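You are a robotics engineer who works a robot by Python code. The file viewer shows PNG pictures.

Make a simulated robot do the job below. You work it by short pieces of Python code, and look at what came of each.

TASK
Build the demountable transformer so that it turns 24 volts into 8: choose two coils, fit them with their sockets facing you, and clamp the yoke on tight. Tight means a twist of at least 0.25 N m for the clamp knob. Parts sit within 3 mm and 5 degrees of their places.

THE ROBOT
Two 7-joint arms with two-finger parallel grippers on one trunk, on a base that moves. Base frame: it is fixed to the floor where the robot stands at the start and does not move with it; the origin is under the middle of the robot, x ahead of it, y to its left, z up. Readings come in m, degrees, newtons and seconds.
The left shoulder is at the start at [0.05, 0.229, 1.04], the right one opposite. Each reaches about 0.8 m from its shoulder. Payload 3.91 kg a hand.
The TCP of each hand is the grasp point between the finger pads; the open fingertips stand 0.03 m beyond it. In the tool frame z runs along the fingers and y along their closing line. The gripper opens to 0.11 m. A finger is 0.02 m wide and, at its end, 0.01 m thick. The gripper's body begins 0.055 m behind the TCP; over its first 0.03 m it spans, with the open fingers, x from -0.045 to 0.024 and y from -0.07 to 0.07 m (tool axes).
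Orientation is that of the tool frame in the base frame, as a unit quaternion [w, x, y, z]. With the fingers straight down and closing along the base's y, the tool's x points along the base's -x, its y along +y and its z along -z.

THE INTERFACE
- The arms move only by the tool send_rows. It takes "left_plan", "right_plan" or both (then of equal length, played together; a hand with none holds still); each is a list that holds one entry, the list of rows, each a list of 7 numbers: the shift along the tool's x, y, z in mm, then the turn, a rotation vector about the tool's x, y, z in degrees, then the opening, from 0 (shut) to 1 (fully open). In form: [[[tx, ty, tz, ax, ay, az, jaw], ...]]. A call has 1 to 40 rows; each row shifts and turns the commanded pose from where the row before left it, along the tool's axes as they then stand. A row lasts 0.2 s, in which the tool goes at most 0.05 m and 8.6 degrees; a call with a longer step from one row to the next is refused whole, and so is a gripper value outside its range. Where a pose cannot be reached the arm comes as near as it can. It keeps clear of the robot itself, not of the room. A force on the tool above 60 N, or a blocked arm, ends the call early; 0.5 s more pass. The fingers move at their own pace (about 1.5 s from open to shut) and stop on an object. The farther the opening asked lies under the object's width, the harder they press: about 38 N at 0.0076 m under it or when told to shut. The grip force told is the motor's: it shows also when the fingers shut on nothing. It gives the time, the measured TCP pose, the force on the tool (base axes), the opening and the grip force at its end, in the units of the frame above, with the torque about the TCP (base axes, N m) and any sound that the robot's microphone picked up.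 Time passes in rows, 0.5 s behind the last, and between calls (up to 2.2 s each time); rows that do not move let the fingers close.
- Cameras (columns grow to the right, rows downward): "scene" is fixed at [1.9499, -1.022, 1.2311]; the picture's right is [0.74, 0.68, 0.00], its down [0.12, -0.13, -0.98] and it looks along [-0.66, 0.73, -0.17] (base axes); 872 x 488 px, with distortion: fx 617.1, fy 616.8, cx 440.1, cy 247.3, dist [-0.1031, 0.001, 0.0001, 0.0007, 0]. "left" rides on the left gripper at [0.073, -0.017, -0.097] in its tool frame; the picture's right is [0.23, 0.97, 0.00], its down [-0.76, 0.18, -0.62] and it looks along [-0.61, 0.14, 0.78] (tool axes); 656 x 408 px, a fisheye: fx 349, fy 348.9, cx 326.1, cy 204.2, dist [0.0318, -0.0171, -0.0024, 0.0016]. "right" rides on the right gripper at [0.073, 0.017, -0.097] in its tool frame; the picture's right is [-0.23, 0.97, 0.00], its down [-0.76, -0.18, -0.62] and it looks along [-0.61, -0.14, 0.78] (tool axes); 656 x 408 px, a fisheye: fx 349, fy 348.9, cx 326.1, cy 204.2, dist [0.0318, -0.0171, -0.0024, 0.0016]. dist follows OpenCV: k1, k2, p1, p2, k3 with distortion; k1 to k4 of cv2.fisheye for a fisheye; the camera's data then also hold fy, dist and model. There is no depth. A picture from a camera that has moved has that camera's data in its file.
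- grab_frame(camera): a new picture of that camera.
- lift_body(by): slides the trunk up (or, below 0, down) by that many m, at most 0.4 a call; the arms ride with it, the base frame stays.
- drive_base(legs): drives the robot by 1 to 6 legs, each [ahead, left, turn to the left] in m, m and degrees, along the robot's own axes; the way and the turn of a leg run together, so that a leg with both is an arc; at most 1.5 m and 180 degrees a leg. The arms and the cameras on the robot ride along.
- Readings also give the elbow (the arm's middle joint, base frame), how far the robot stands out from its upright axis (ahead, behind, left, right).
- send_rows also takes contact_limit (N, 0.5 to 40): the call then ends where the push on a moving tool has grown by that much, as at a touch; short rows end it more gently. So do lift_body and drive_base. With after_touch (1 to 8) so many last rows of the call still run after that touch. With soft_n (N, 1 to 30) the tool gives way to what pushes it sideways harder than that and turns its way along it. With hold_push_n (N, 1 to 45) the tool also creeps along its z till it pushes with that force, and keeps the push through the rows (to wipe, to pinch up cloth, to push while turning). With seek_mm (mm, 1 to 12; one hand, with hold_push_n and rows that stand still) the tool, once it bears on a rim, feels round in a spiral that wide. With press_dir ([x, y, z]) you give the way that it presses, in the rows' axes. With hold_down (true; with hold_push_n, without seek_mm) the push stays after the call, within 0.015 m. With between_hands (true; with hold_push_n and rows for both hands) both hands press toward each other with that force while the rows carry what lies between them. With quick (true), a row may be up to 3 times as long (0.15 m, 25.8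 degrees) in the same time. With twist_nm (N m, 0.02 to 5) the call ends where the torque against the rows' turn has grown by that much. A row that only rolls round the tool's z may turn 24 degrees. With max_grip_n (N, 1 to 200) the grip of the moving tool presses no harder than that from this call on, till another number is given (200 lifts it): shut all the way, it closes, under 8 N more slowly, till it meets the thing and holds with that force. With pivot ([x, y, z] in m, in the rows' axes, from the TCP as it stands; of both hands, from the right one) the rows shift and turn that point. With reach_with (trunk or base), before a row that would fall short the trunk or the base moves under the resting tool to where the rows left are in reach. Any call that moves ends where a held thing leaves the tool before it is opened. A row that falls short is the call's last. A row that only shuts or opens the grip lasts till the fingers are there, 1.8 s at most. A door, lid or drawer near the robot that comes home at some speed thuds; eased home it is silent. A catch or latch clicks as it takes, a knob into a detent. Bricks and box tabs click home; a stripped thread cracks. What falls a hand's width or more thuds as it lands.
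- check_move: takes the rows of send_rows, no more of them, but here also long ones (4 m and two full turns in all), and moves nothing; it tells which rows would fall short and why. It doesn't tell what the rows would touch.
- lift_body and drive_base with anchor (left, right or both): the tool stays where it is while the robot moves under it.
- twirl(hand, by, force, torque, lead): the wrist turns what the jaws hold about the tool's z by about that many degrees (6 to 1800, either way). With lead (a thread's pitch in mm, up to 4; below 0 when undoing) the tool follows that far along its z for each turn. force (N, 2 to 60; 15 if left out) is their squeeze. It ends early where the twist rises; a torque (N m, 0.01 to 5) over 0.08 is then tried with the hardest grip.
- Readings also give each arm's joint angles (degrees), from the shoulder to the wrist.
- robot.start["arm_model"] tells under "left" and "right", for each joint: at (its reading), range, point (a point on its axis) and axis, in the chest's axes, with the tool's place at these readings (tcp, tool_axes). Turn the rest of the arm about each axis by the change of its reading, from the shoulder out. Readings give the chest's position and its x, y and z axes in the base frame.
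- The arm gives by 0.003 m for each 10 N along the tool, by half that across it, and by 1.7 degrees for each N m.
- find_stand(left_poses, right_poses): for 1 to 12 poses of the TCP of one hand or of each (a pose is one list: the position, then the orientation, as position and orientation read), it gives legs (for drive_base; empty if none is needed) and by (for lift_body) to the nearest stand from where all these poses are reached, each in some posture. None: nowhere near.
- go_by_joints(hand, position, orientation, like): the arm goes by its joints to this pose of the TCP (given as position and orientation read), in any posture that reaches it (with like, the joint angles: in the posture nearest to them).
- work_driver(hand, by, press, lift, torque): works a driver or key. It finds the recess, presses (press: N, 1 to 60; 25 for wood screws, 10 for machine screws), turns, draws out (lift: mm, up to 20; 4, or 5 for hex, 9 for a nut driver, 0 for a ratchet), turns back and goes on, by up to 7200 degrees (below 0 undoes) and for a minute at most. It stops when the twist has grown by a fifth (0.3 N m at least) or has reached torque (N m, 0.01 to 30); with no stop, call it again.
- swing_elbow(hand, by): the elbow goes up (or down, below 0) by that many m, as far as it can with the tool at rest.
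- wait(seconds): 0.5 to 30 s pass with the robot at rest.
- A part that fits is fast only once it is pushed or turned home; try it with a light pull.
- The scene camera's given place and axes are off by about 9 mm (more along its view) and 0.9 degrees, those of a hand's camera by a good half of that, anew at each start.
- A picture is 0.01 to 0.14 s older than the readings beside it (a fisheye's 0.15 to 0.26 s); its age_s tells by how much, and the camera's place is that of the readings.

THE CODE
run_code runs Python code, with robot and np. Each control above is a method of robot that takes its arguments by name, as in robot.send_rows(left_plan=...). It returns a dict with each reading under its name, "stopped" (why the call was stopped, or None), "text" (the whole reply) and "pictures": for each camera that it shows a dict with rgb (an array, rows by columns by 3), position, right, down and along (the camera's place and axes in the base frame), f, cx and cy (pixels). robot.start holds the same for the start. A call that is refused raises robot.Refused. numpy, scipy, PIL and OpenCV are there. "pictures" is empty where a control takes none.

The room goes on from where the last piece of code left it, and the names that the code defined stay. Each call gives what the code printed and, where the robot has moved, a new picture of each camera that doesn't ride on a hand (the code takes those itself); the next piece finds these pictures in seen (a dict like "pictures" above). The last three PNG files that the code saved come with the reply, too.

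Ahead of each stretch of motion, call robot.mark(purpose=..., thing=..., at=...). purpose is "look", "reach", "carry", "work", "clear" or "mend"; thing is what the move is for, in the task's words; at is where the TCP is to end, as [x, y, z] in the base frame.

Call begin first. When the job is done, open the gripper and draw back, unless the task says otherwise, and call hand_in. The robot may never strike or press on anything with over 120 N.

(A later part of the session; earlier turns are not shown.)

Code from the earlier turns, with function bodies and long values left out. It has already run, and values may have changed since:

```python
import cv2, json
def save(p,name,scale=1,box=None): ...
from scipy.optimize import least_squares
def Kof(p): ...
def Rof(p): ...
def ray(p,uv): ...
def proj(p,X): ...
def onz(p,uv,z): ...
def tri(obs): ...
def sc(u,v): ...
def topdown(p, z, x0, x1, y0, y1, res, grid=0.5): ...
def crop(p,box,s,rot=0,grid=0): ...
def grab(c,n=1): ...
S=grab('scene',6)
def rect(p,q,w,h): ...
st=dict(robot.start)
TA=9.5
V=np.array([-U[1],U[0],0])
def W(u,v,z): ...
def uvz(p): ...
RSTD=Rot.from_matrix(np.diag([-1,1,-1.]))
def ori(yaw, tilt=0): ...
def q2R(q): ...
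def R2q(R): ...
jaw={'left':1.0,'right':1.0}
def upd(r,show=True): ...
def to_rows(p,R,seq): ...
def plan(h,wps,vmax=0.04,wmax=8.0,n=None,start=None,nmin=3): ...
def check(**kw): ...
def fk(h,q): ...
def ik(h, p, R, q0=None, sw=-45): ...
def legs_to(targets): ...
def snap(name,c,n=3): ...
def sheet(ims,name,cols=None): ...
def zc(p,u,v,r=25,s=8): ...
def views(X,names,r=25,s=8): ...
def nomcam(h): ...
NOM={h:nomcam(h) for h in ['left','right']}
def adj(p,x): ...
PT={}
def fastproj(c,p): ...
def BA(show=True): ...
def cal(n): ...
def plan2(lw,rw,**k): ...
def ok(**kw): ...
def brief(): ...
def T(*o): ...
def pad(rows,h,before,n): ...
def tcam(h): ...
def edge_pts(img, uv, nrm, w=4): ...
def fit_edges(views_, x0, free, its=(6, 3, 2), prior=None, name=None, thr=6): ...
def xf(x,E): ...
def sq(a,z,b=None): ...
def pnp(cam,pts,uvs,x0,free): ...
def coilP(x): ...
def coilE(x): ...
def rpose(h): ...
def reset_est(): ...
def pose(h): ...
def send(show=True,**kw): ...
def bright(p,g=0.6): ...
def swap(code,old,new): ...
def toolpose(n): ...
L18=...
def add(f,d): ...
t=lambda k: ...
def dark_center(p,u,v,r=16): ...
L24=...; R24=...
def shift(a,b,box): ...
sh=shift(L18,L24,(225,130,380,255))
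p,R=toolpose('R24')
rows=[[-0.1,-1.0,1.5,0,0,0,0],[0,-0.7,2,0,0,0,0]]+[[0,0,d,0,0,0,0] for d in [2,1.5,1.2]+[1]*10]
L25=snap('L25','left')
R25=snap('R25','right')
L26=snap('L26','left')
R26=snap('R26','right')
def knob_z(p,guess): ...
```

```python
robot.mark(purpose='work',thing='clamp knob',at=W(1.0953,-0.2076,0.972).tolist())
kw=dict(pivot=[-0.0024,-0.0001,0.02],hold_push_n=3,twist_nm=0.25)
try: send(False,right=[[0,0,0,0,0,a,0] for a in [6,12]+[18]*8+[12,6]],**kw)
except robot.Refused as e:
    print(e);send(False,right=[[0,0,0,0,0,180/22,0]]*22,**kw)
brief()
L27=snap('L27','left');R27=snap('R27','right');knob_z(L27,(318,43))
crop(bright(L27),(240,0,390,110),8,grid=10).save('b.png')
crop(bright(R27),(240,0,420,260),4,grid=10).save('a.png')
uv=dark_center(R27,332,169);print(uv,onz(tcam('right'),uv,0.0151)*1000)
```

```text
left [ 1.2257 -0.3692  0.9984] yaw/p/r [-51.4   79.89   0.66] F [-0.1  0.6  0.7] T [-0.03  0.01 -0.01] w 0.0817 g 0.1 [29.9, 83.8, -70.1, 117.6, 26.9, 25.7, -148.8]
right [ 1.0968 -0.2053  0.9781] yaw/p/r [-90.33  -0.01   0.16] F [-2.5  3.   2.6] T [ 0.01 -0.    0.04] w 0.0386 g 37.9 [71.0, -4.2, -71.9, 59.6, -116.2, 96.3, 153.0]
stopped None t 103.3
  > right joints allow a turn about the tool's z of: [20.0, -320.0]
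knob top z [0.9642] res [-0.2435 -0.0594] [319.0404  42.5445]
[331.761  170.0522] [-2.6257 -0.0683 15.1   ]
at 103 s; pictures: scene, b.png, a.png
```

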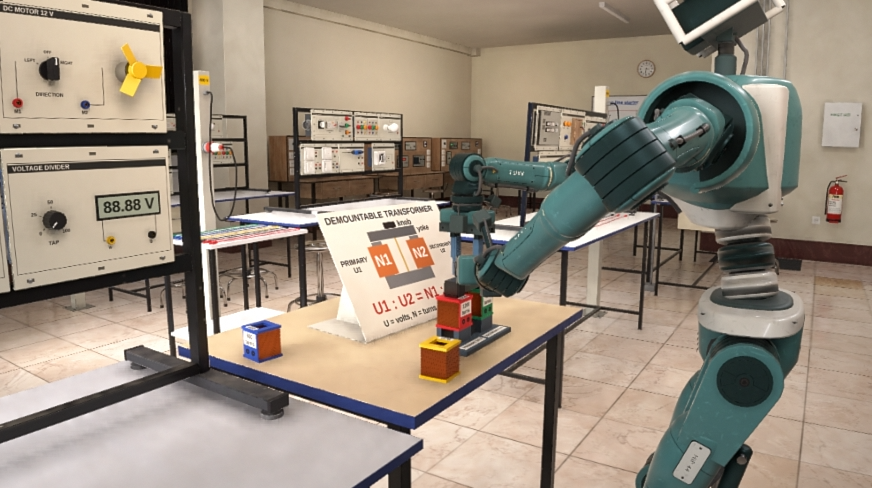

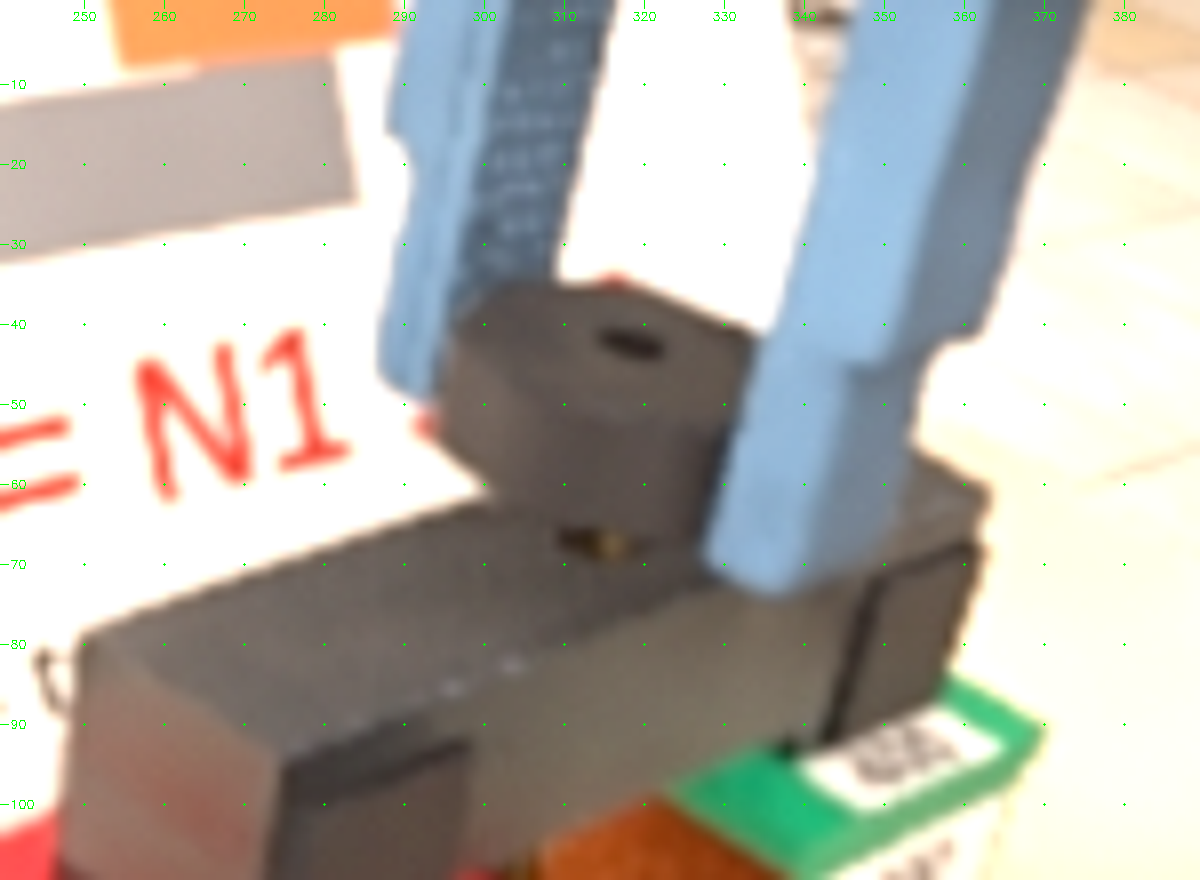

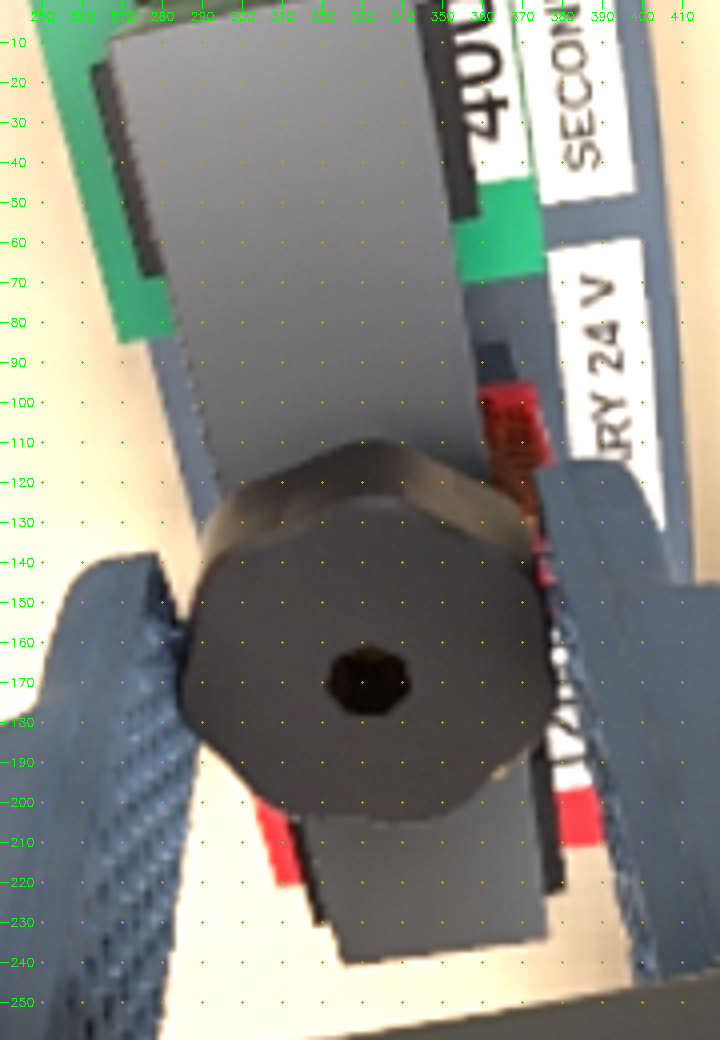

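```python
j=0.44
send(False,right=[[0,0,0,0,0,0,j],[-2.15,-0.4,-0.6,0,0,-7,j]]+[[0,0,0,0,0,-a,j] for a in [16,23,23,23,23,23,23,13,6]]);brief()
L28=snap('L28','left');R28=snap('R28','right');knob_z(L28,(318,43))
uv=dark_center(R28,331,165);print(uv,onz(tcam('right'),uv,0.0151)*1000)
def axis_in_tool(Rn):
    Rw=Rof(Rn)@Rof(NOM['right']).T;p=Rn['position']-Rw@NOM['right']['position']
    c=Rw.T@(np.r_[PT['rod'][:2],0.9388]-p)*1000;d=Rw.T@V;ang=(np.degrees(np.arctan2(d[1],d[0]))+90)%180-90
    def E(x):
        a,b=63,14.8
        return xf(x,[((a,-b,0),(a,b,0)),((-a,-b,0),(-a,b,0)),((a,-b,0),(22,-b,0)),((38,b,0),(22,b,0)),((-a,-b,0),(-48,-b,0)),((-a,b,0),(-48,b,0))])
    return fit_edges([(tcam('right'),Rn['rgb'],E)],np.r_[c,0,0,ang],[0,1,2,5],its=(5,3,2),name='a.png')
axis_in_tool(R28)
crop(bright(L28),(240,0,390,110),8,grid=10).save('b.png')
```

```text
left [ 1.2257 -0.3692  0.9984] yaw/p/r [-51.49  79.9    0.65] F [-0.4  0.9  0.5] T [-0.01 -0.02  0.  ] w 0.0817 g 0.2 [29.9, 83.8, -70.1, 117.6, 26.9, 25.7, -148.8]
right [ 1.0955 -0.2077  0.9789] yaw/p/r [89.91  0.22 -0.19] F [-0.5 -0.5  0.6] T [0.03 0.01 0.  ] w 0.0489 g 0.0 [79.0, -3.0, -85.9, 59.1, -101.6, 88.2, -24.9]
stopped None t 106.7
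  > right joints allow a turn about the tool's z of: [200.0, -140.0]
knob top z [0.9641] res [-0.3328 -0.0812] [319.1116  42.6404]
[332.6637 165.5278] [-0.6193  0.7505 15.1   ]
fit [-0.47  0.14 39.83  0.    0.   -0.9 ] med res 0.18
at 107 s; pictures: scene, a.png, b.png
```

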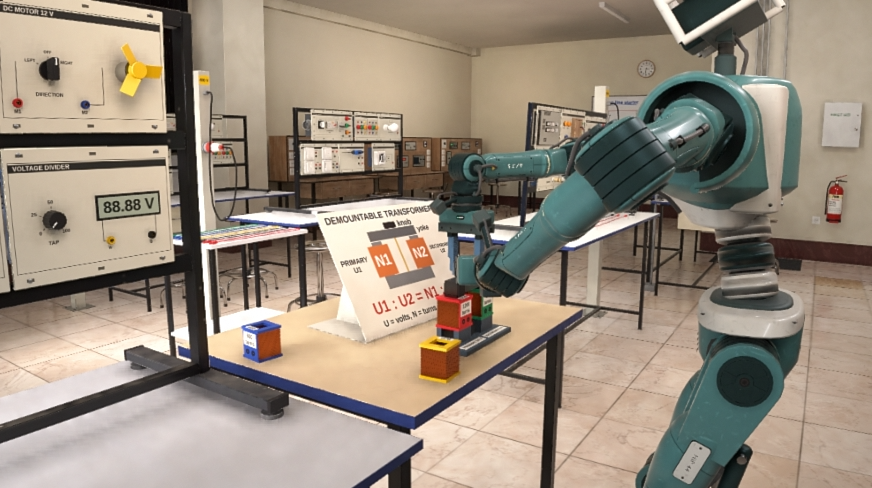

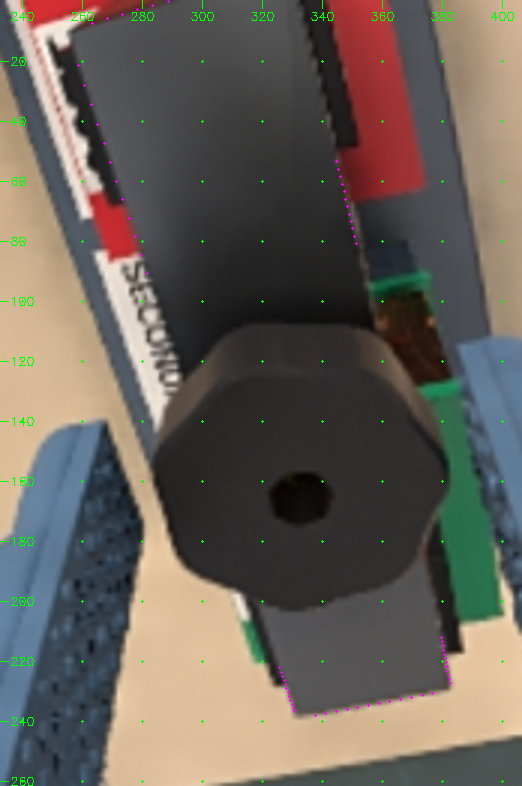

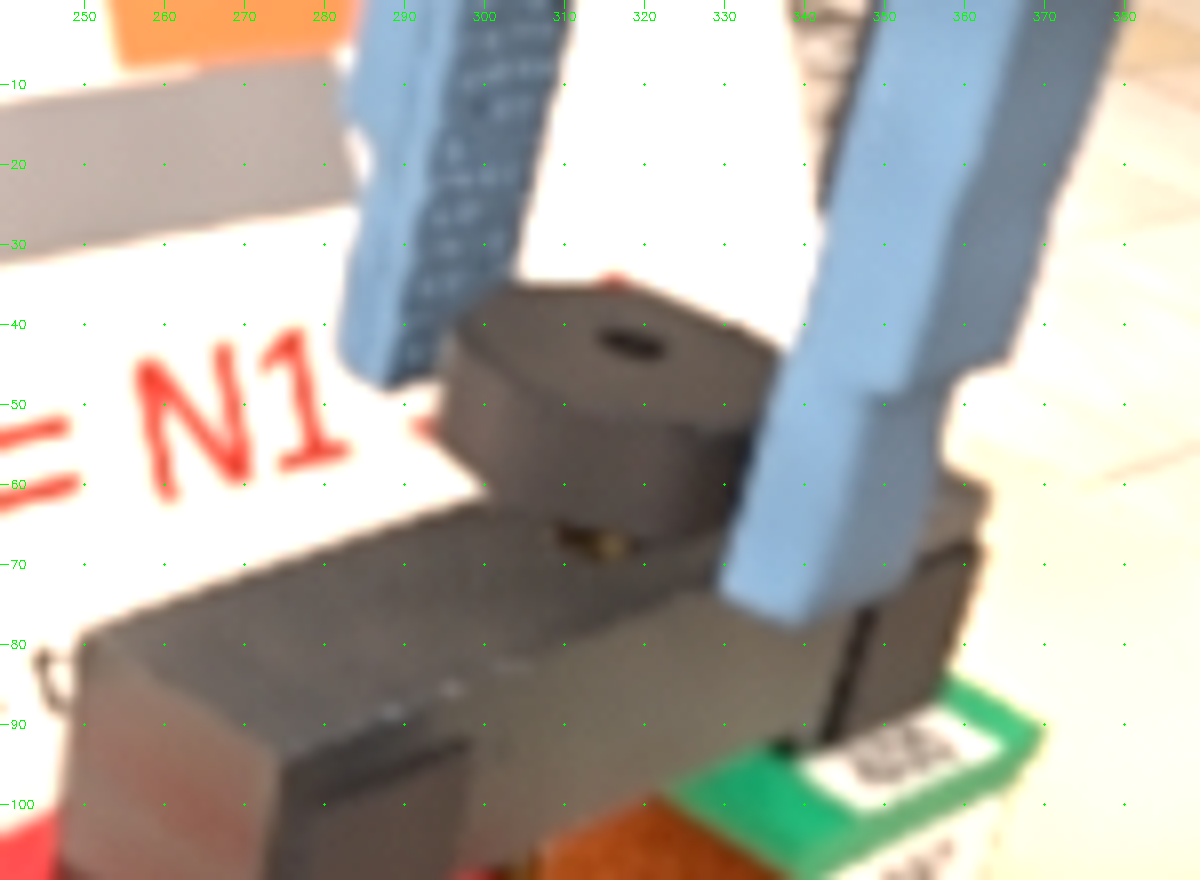

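```python
upd(robot.twirl(hand='right',by=1800,force=15,torque=0.35,lead=1.25),False);reset_est();brief()
jaw['right']=st['right_gripper_width']/0.11
L29=snap('L29','left');R29=snap('R29','right');knob_z(L29,(317,47))
crop(bright(L29),(240,0,390,110),8,grid=10).save('b.png');save(R29,'r.png',2)
```

```text
left [ 1.2257 -0.3694  0.9984] yaw/p/r [-51.67  79.94   0.62] F [-0.7  0.2 -1.1] T [-0.02  0.03  0.01] w 0.0817 g 0.0 [29.9, 83.8, -70.1, 117.6, 26.9, 25.7, -148.8]
right [ 1.0963 -0.2067  0.9742] yaw/p/r [67.43  0.2  -0.43] F [ 0.2  0.3 -0.1] T [0.02 0.01 0.02] w 0.0601 g 0.0 [83.1, -2.8, -93.9, 59.1, -93.8, 83.2, -1.7]
stopped the twist at the wrist rose to the torque asked for t 169.8
  > fingers rolled: 1283.0
  > strokes: 11
  > stopped: the twist at the wrist rose to the torque asked for
knob top z [0.9598] res [-0.5905 -0.1435] [318.2997  47.0957]
at 170 s; pictures: scene, b.png, r.png
```

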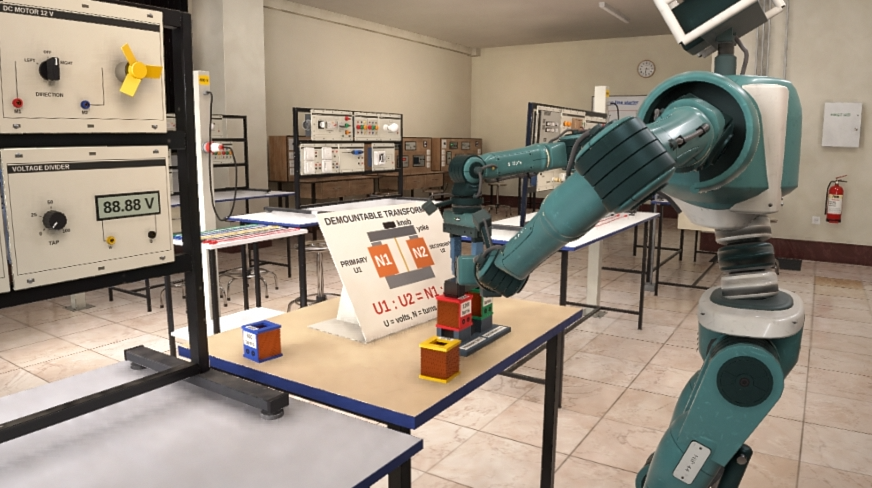

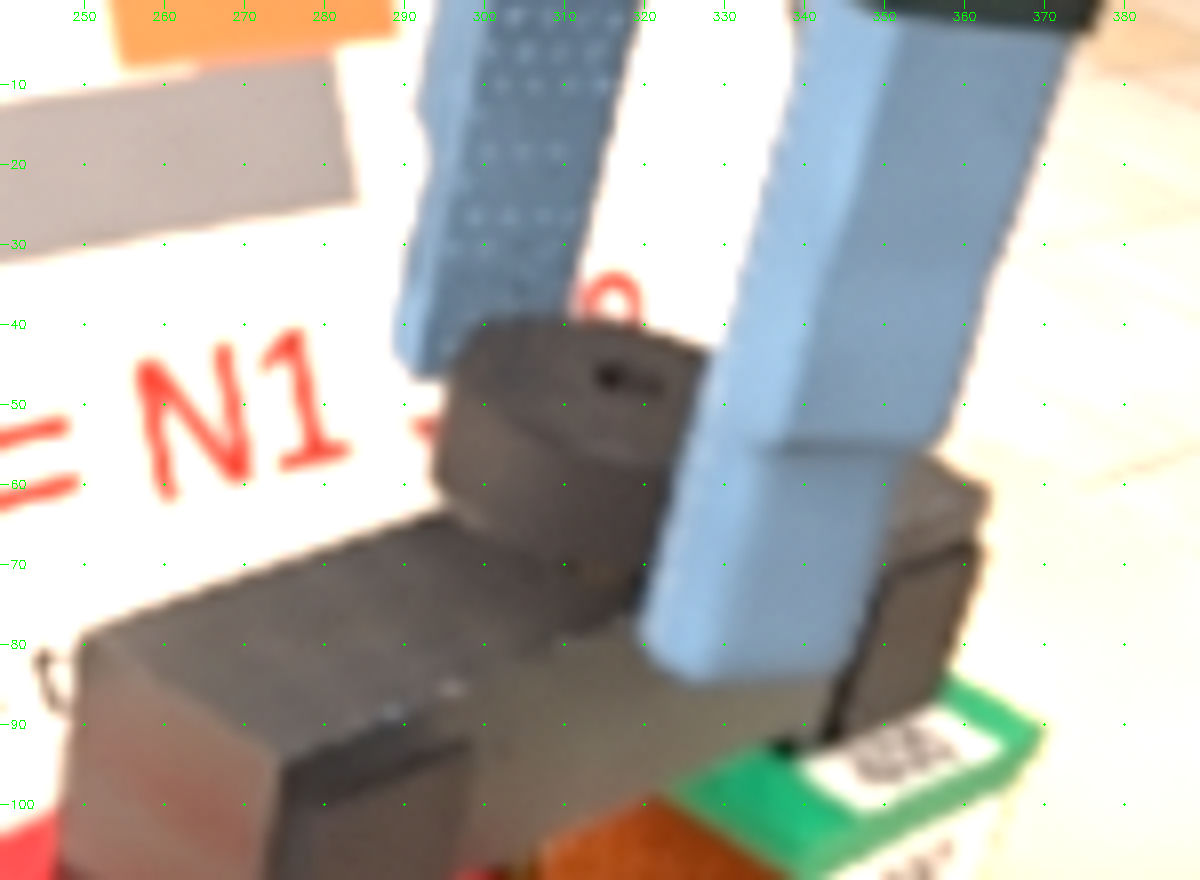

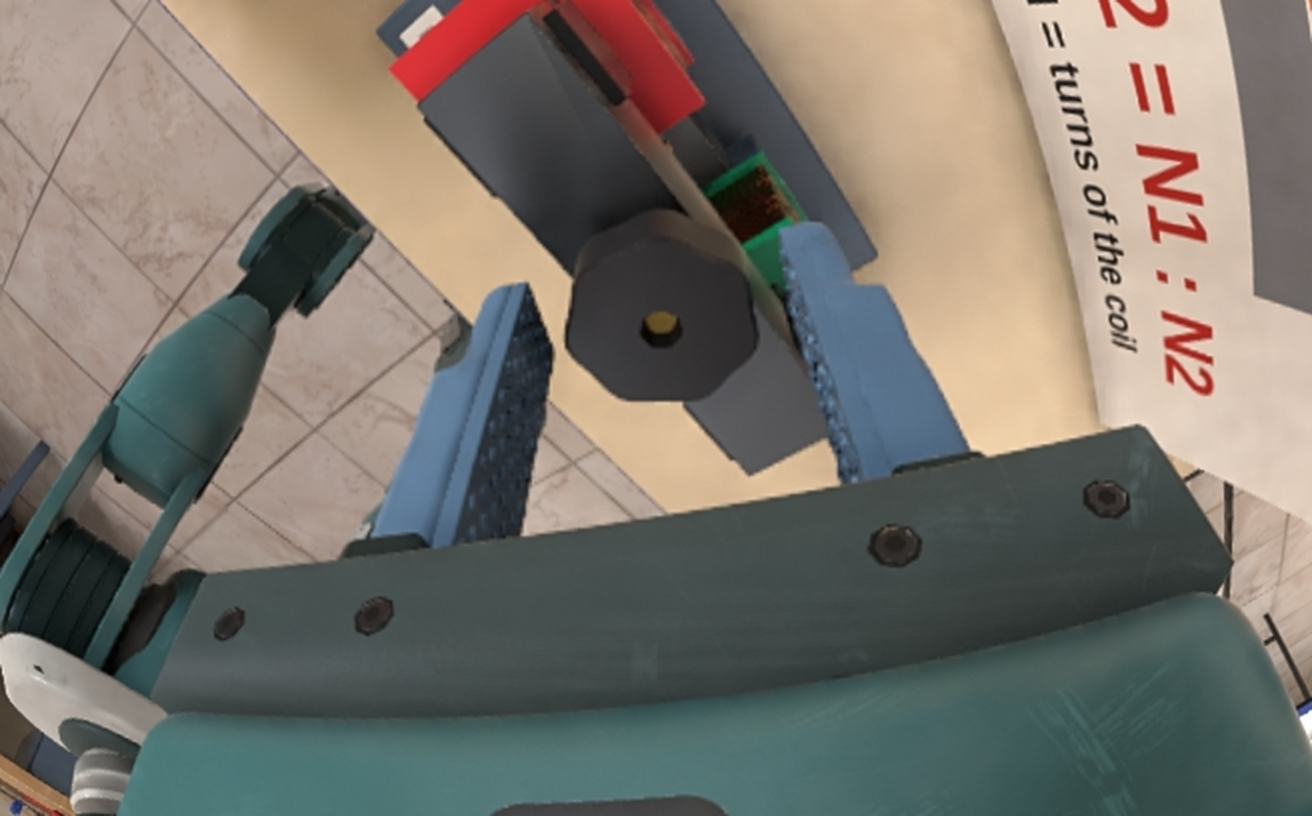

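```python
p0,R0_=pose('right');tgt=W(1.22,-0.03,1.08)
r=plan('right',[(p0+[0,0,0.06],R0_,0.7),(tgt,R0_,1.0)],vmax=0.03)
if ok(right=r):
    robot.mark(purpose='clear',thing='clamp knob',at=tgt.tolist())
    send(False,right=r);brief()
    L30=snap('L30','left');S30=snap('S30','scene');knob_z(L30,(317,47))
    crop(bright(L30),(190,10,430,265),5).save('b.png')
    sheet([crop(S,(230,190,540,395),3),crop(S30,(230,190,540,395),3)],'a.png')
    print('blue',shift(S,S30,(244,325,280,360)),'yellow',shift(S,S30,(418,345,455,384)),'sign',shift(S,S30,(330,215,420,310)))
```

```text
every row is in reach [12]
left [ 1.2257 -0.3694  0.9983] yaw/p/r [-51.67  79.94   0.62] F [ 1.1  0.6 -0.4] T [-0.02 -0.02 -0.02] w 0.0817 g 0.1 [29.9, 83.8, -70.1, 117.6, 26.9, 25.7, -148.8]
right [ 1.221  -0.0297  1.0801] yaw/p/r [67.43  0.25 -0.31] F [-0.7 -0.3  0.4] T [ 0.01 -0.02  0.  ] w 0.1091 g 0.1 [92.1, 37.4, -86.5, 118.1, -86.2, 93.1, 16.7]
stopped None t 172.8
  > right joints allow a turn about the tool's z of: [150.0, -180.0]
knob top z [0.9596] res [-0.3962 -0.0962] [318.061  47.231]
blue [-0.0058  0.0153] yellow [0.2652 0.1036] sign [-0.0353  0.0173]
at 173 s; pictures: scene, b.png, a.png
```

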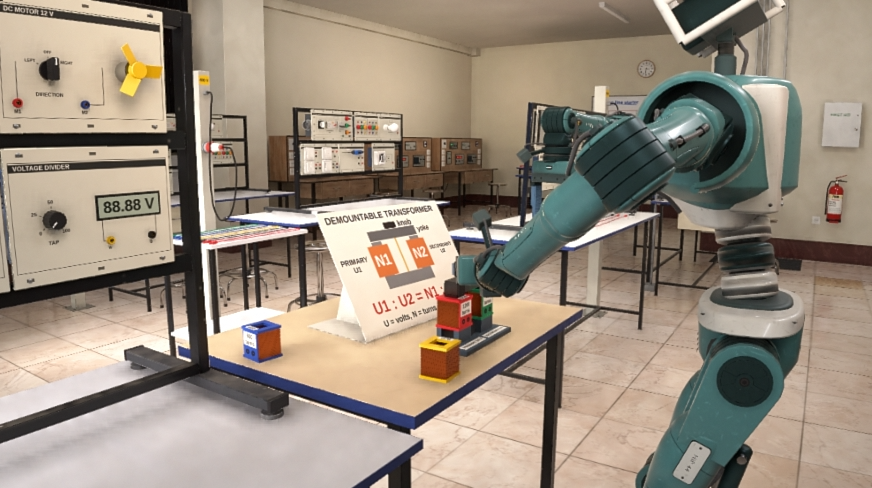

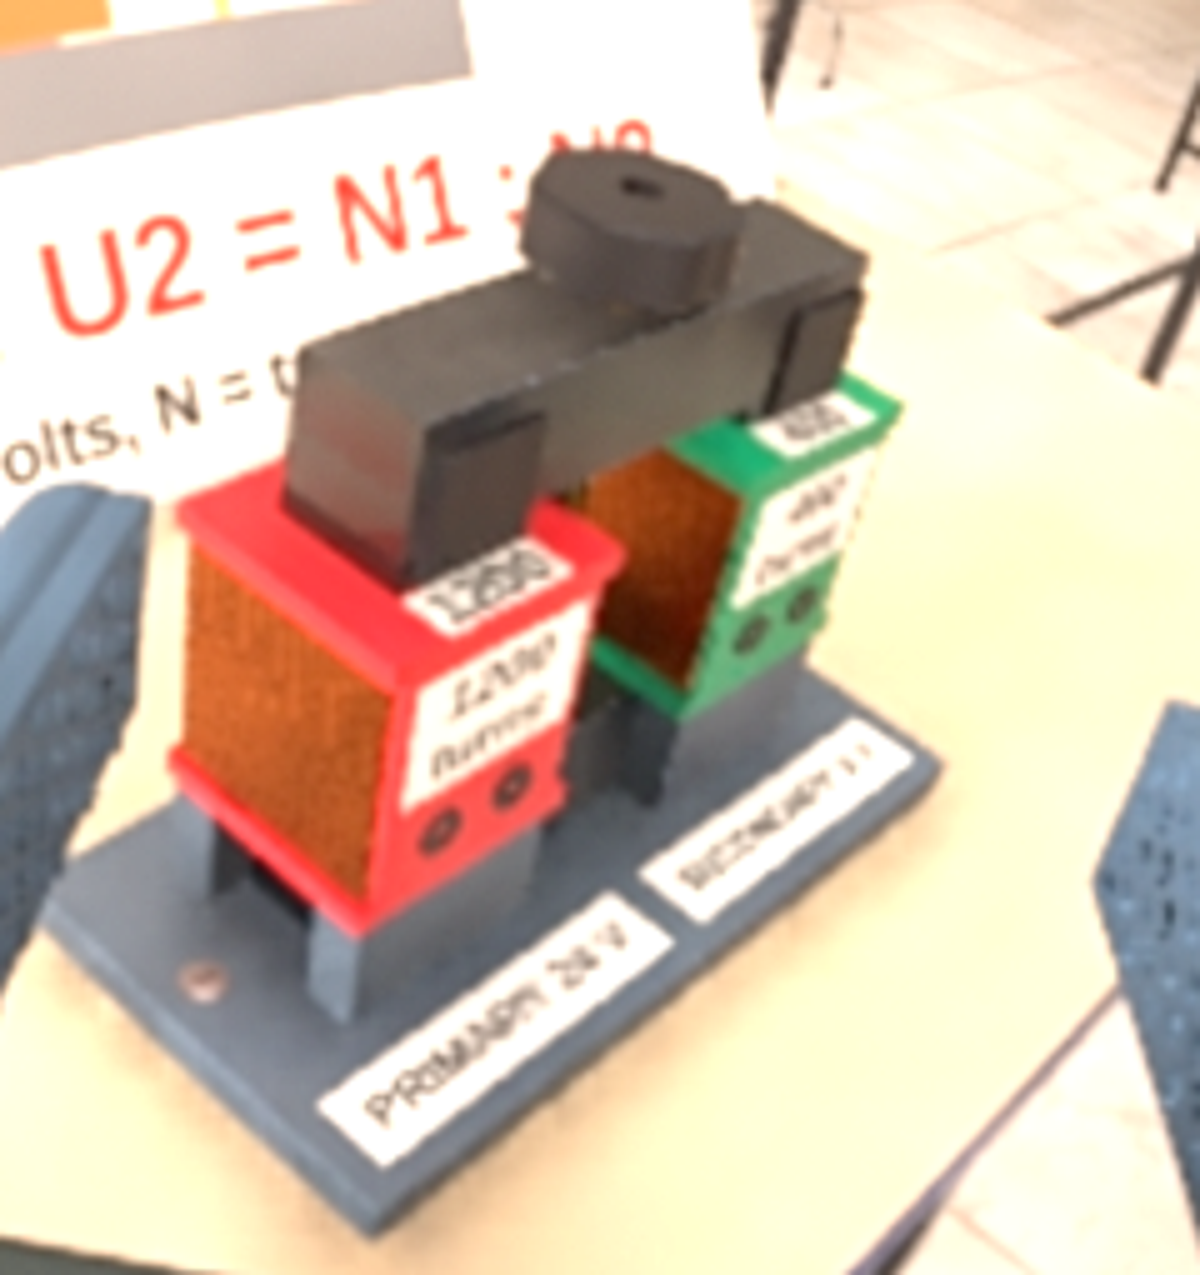

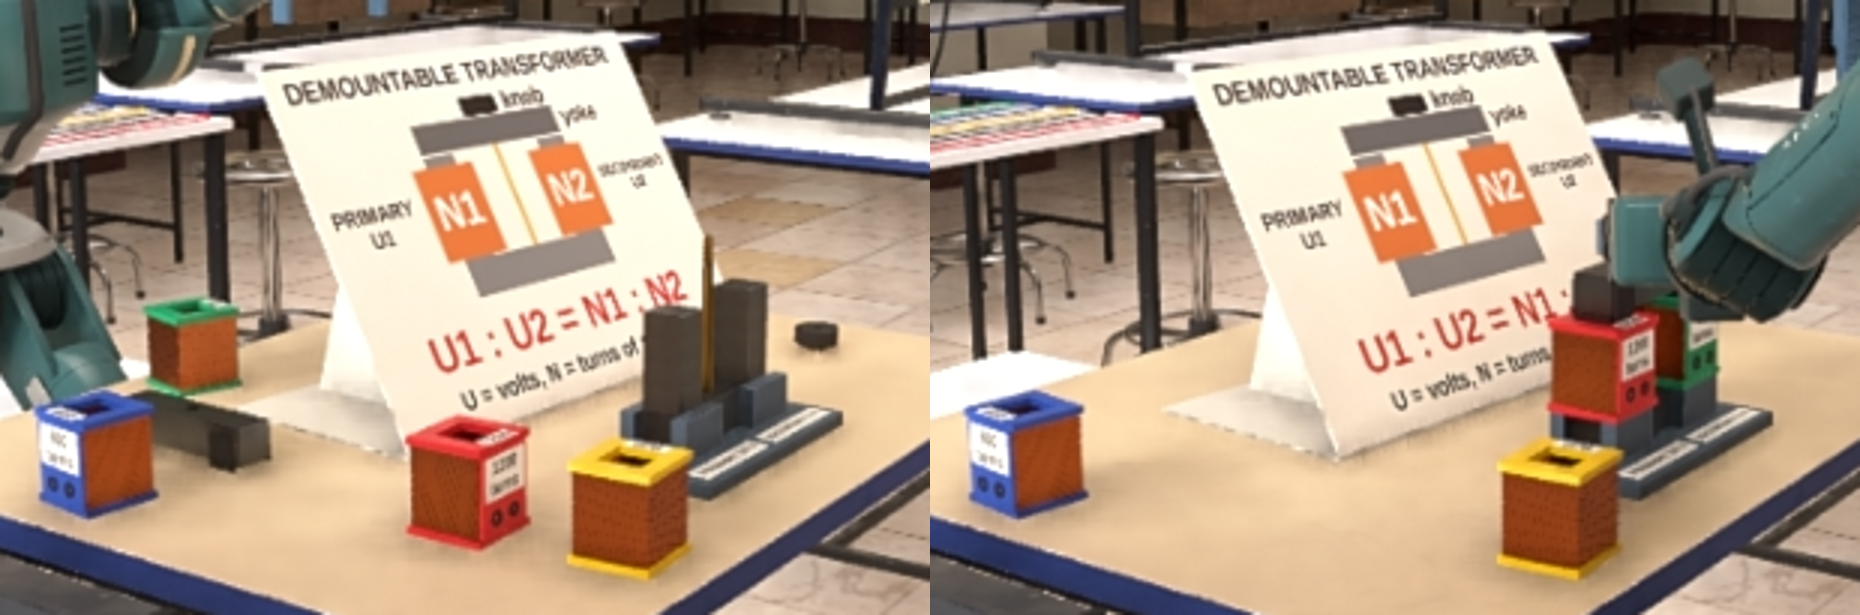

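Request:
hand_in()

```text
Handed in.
```

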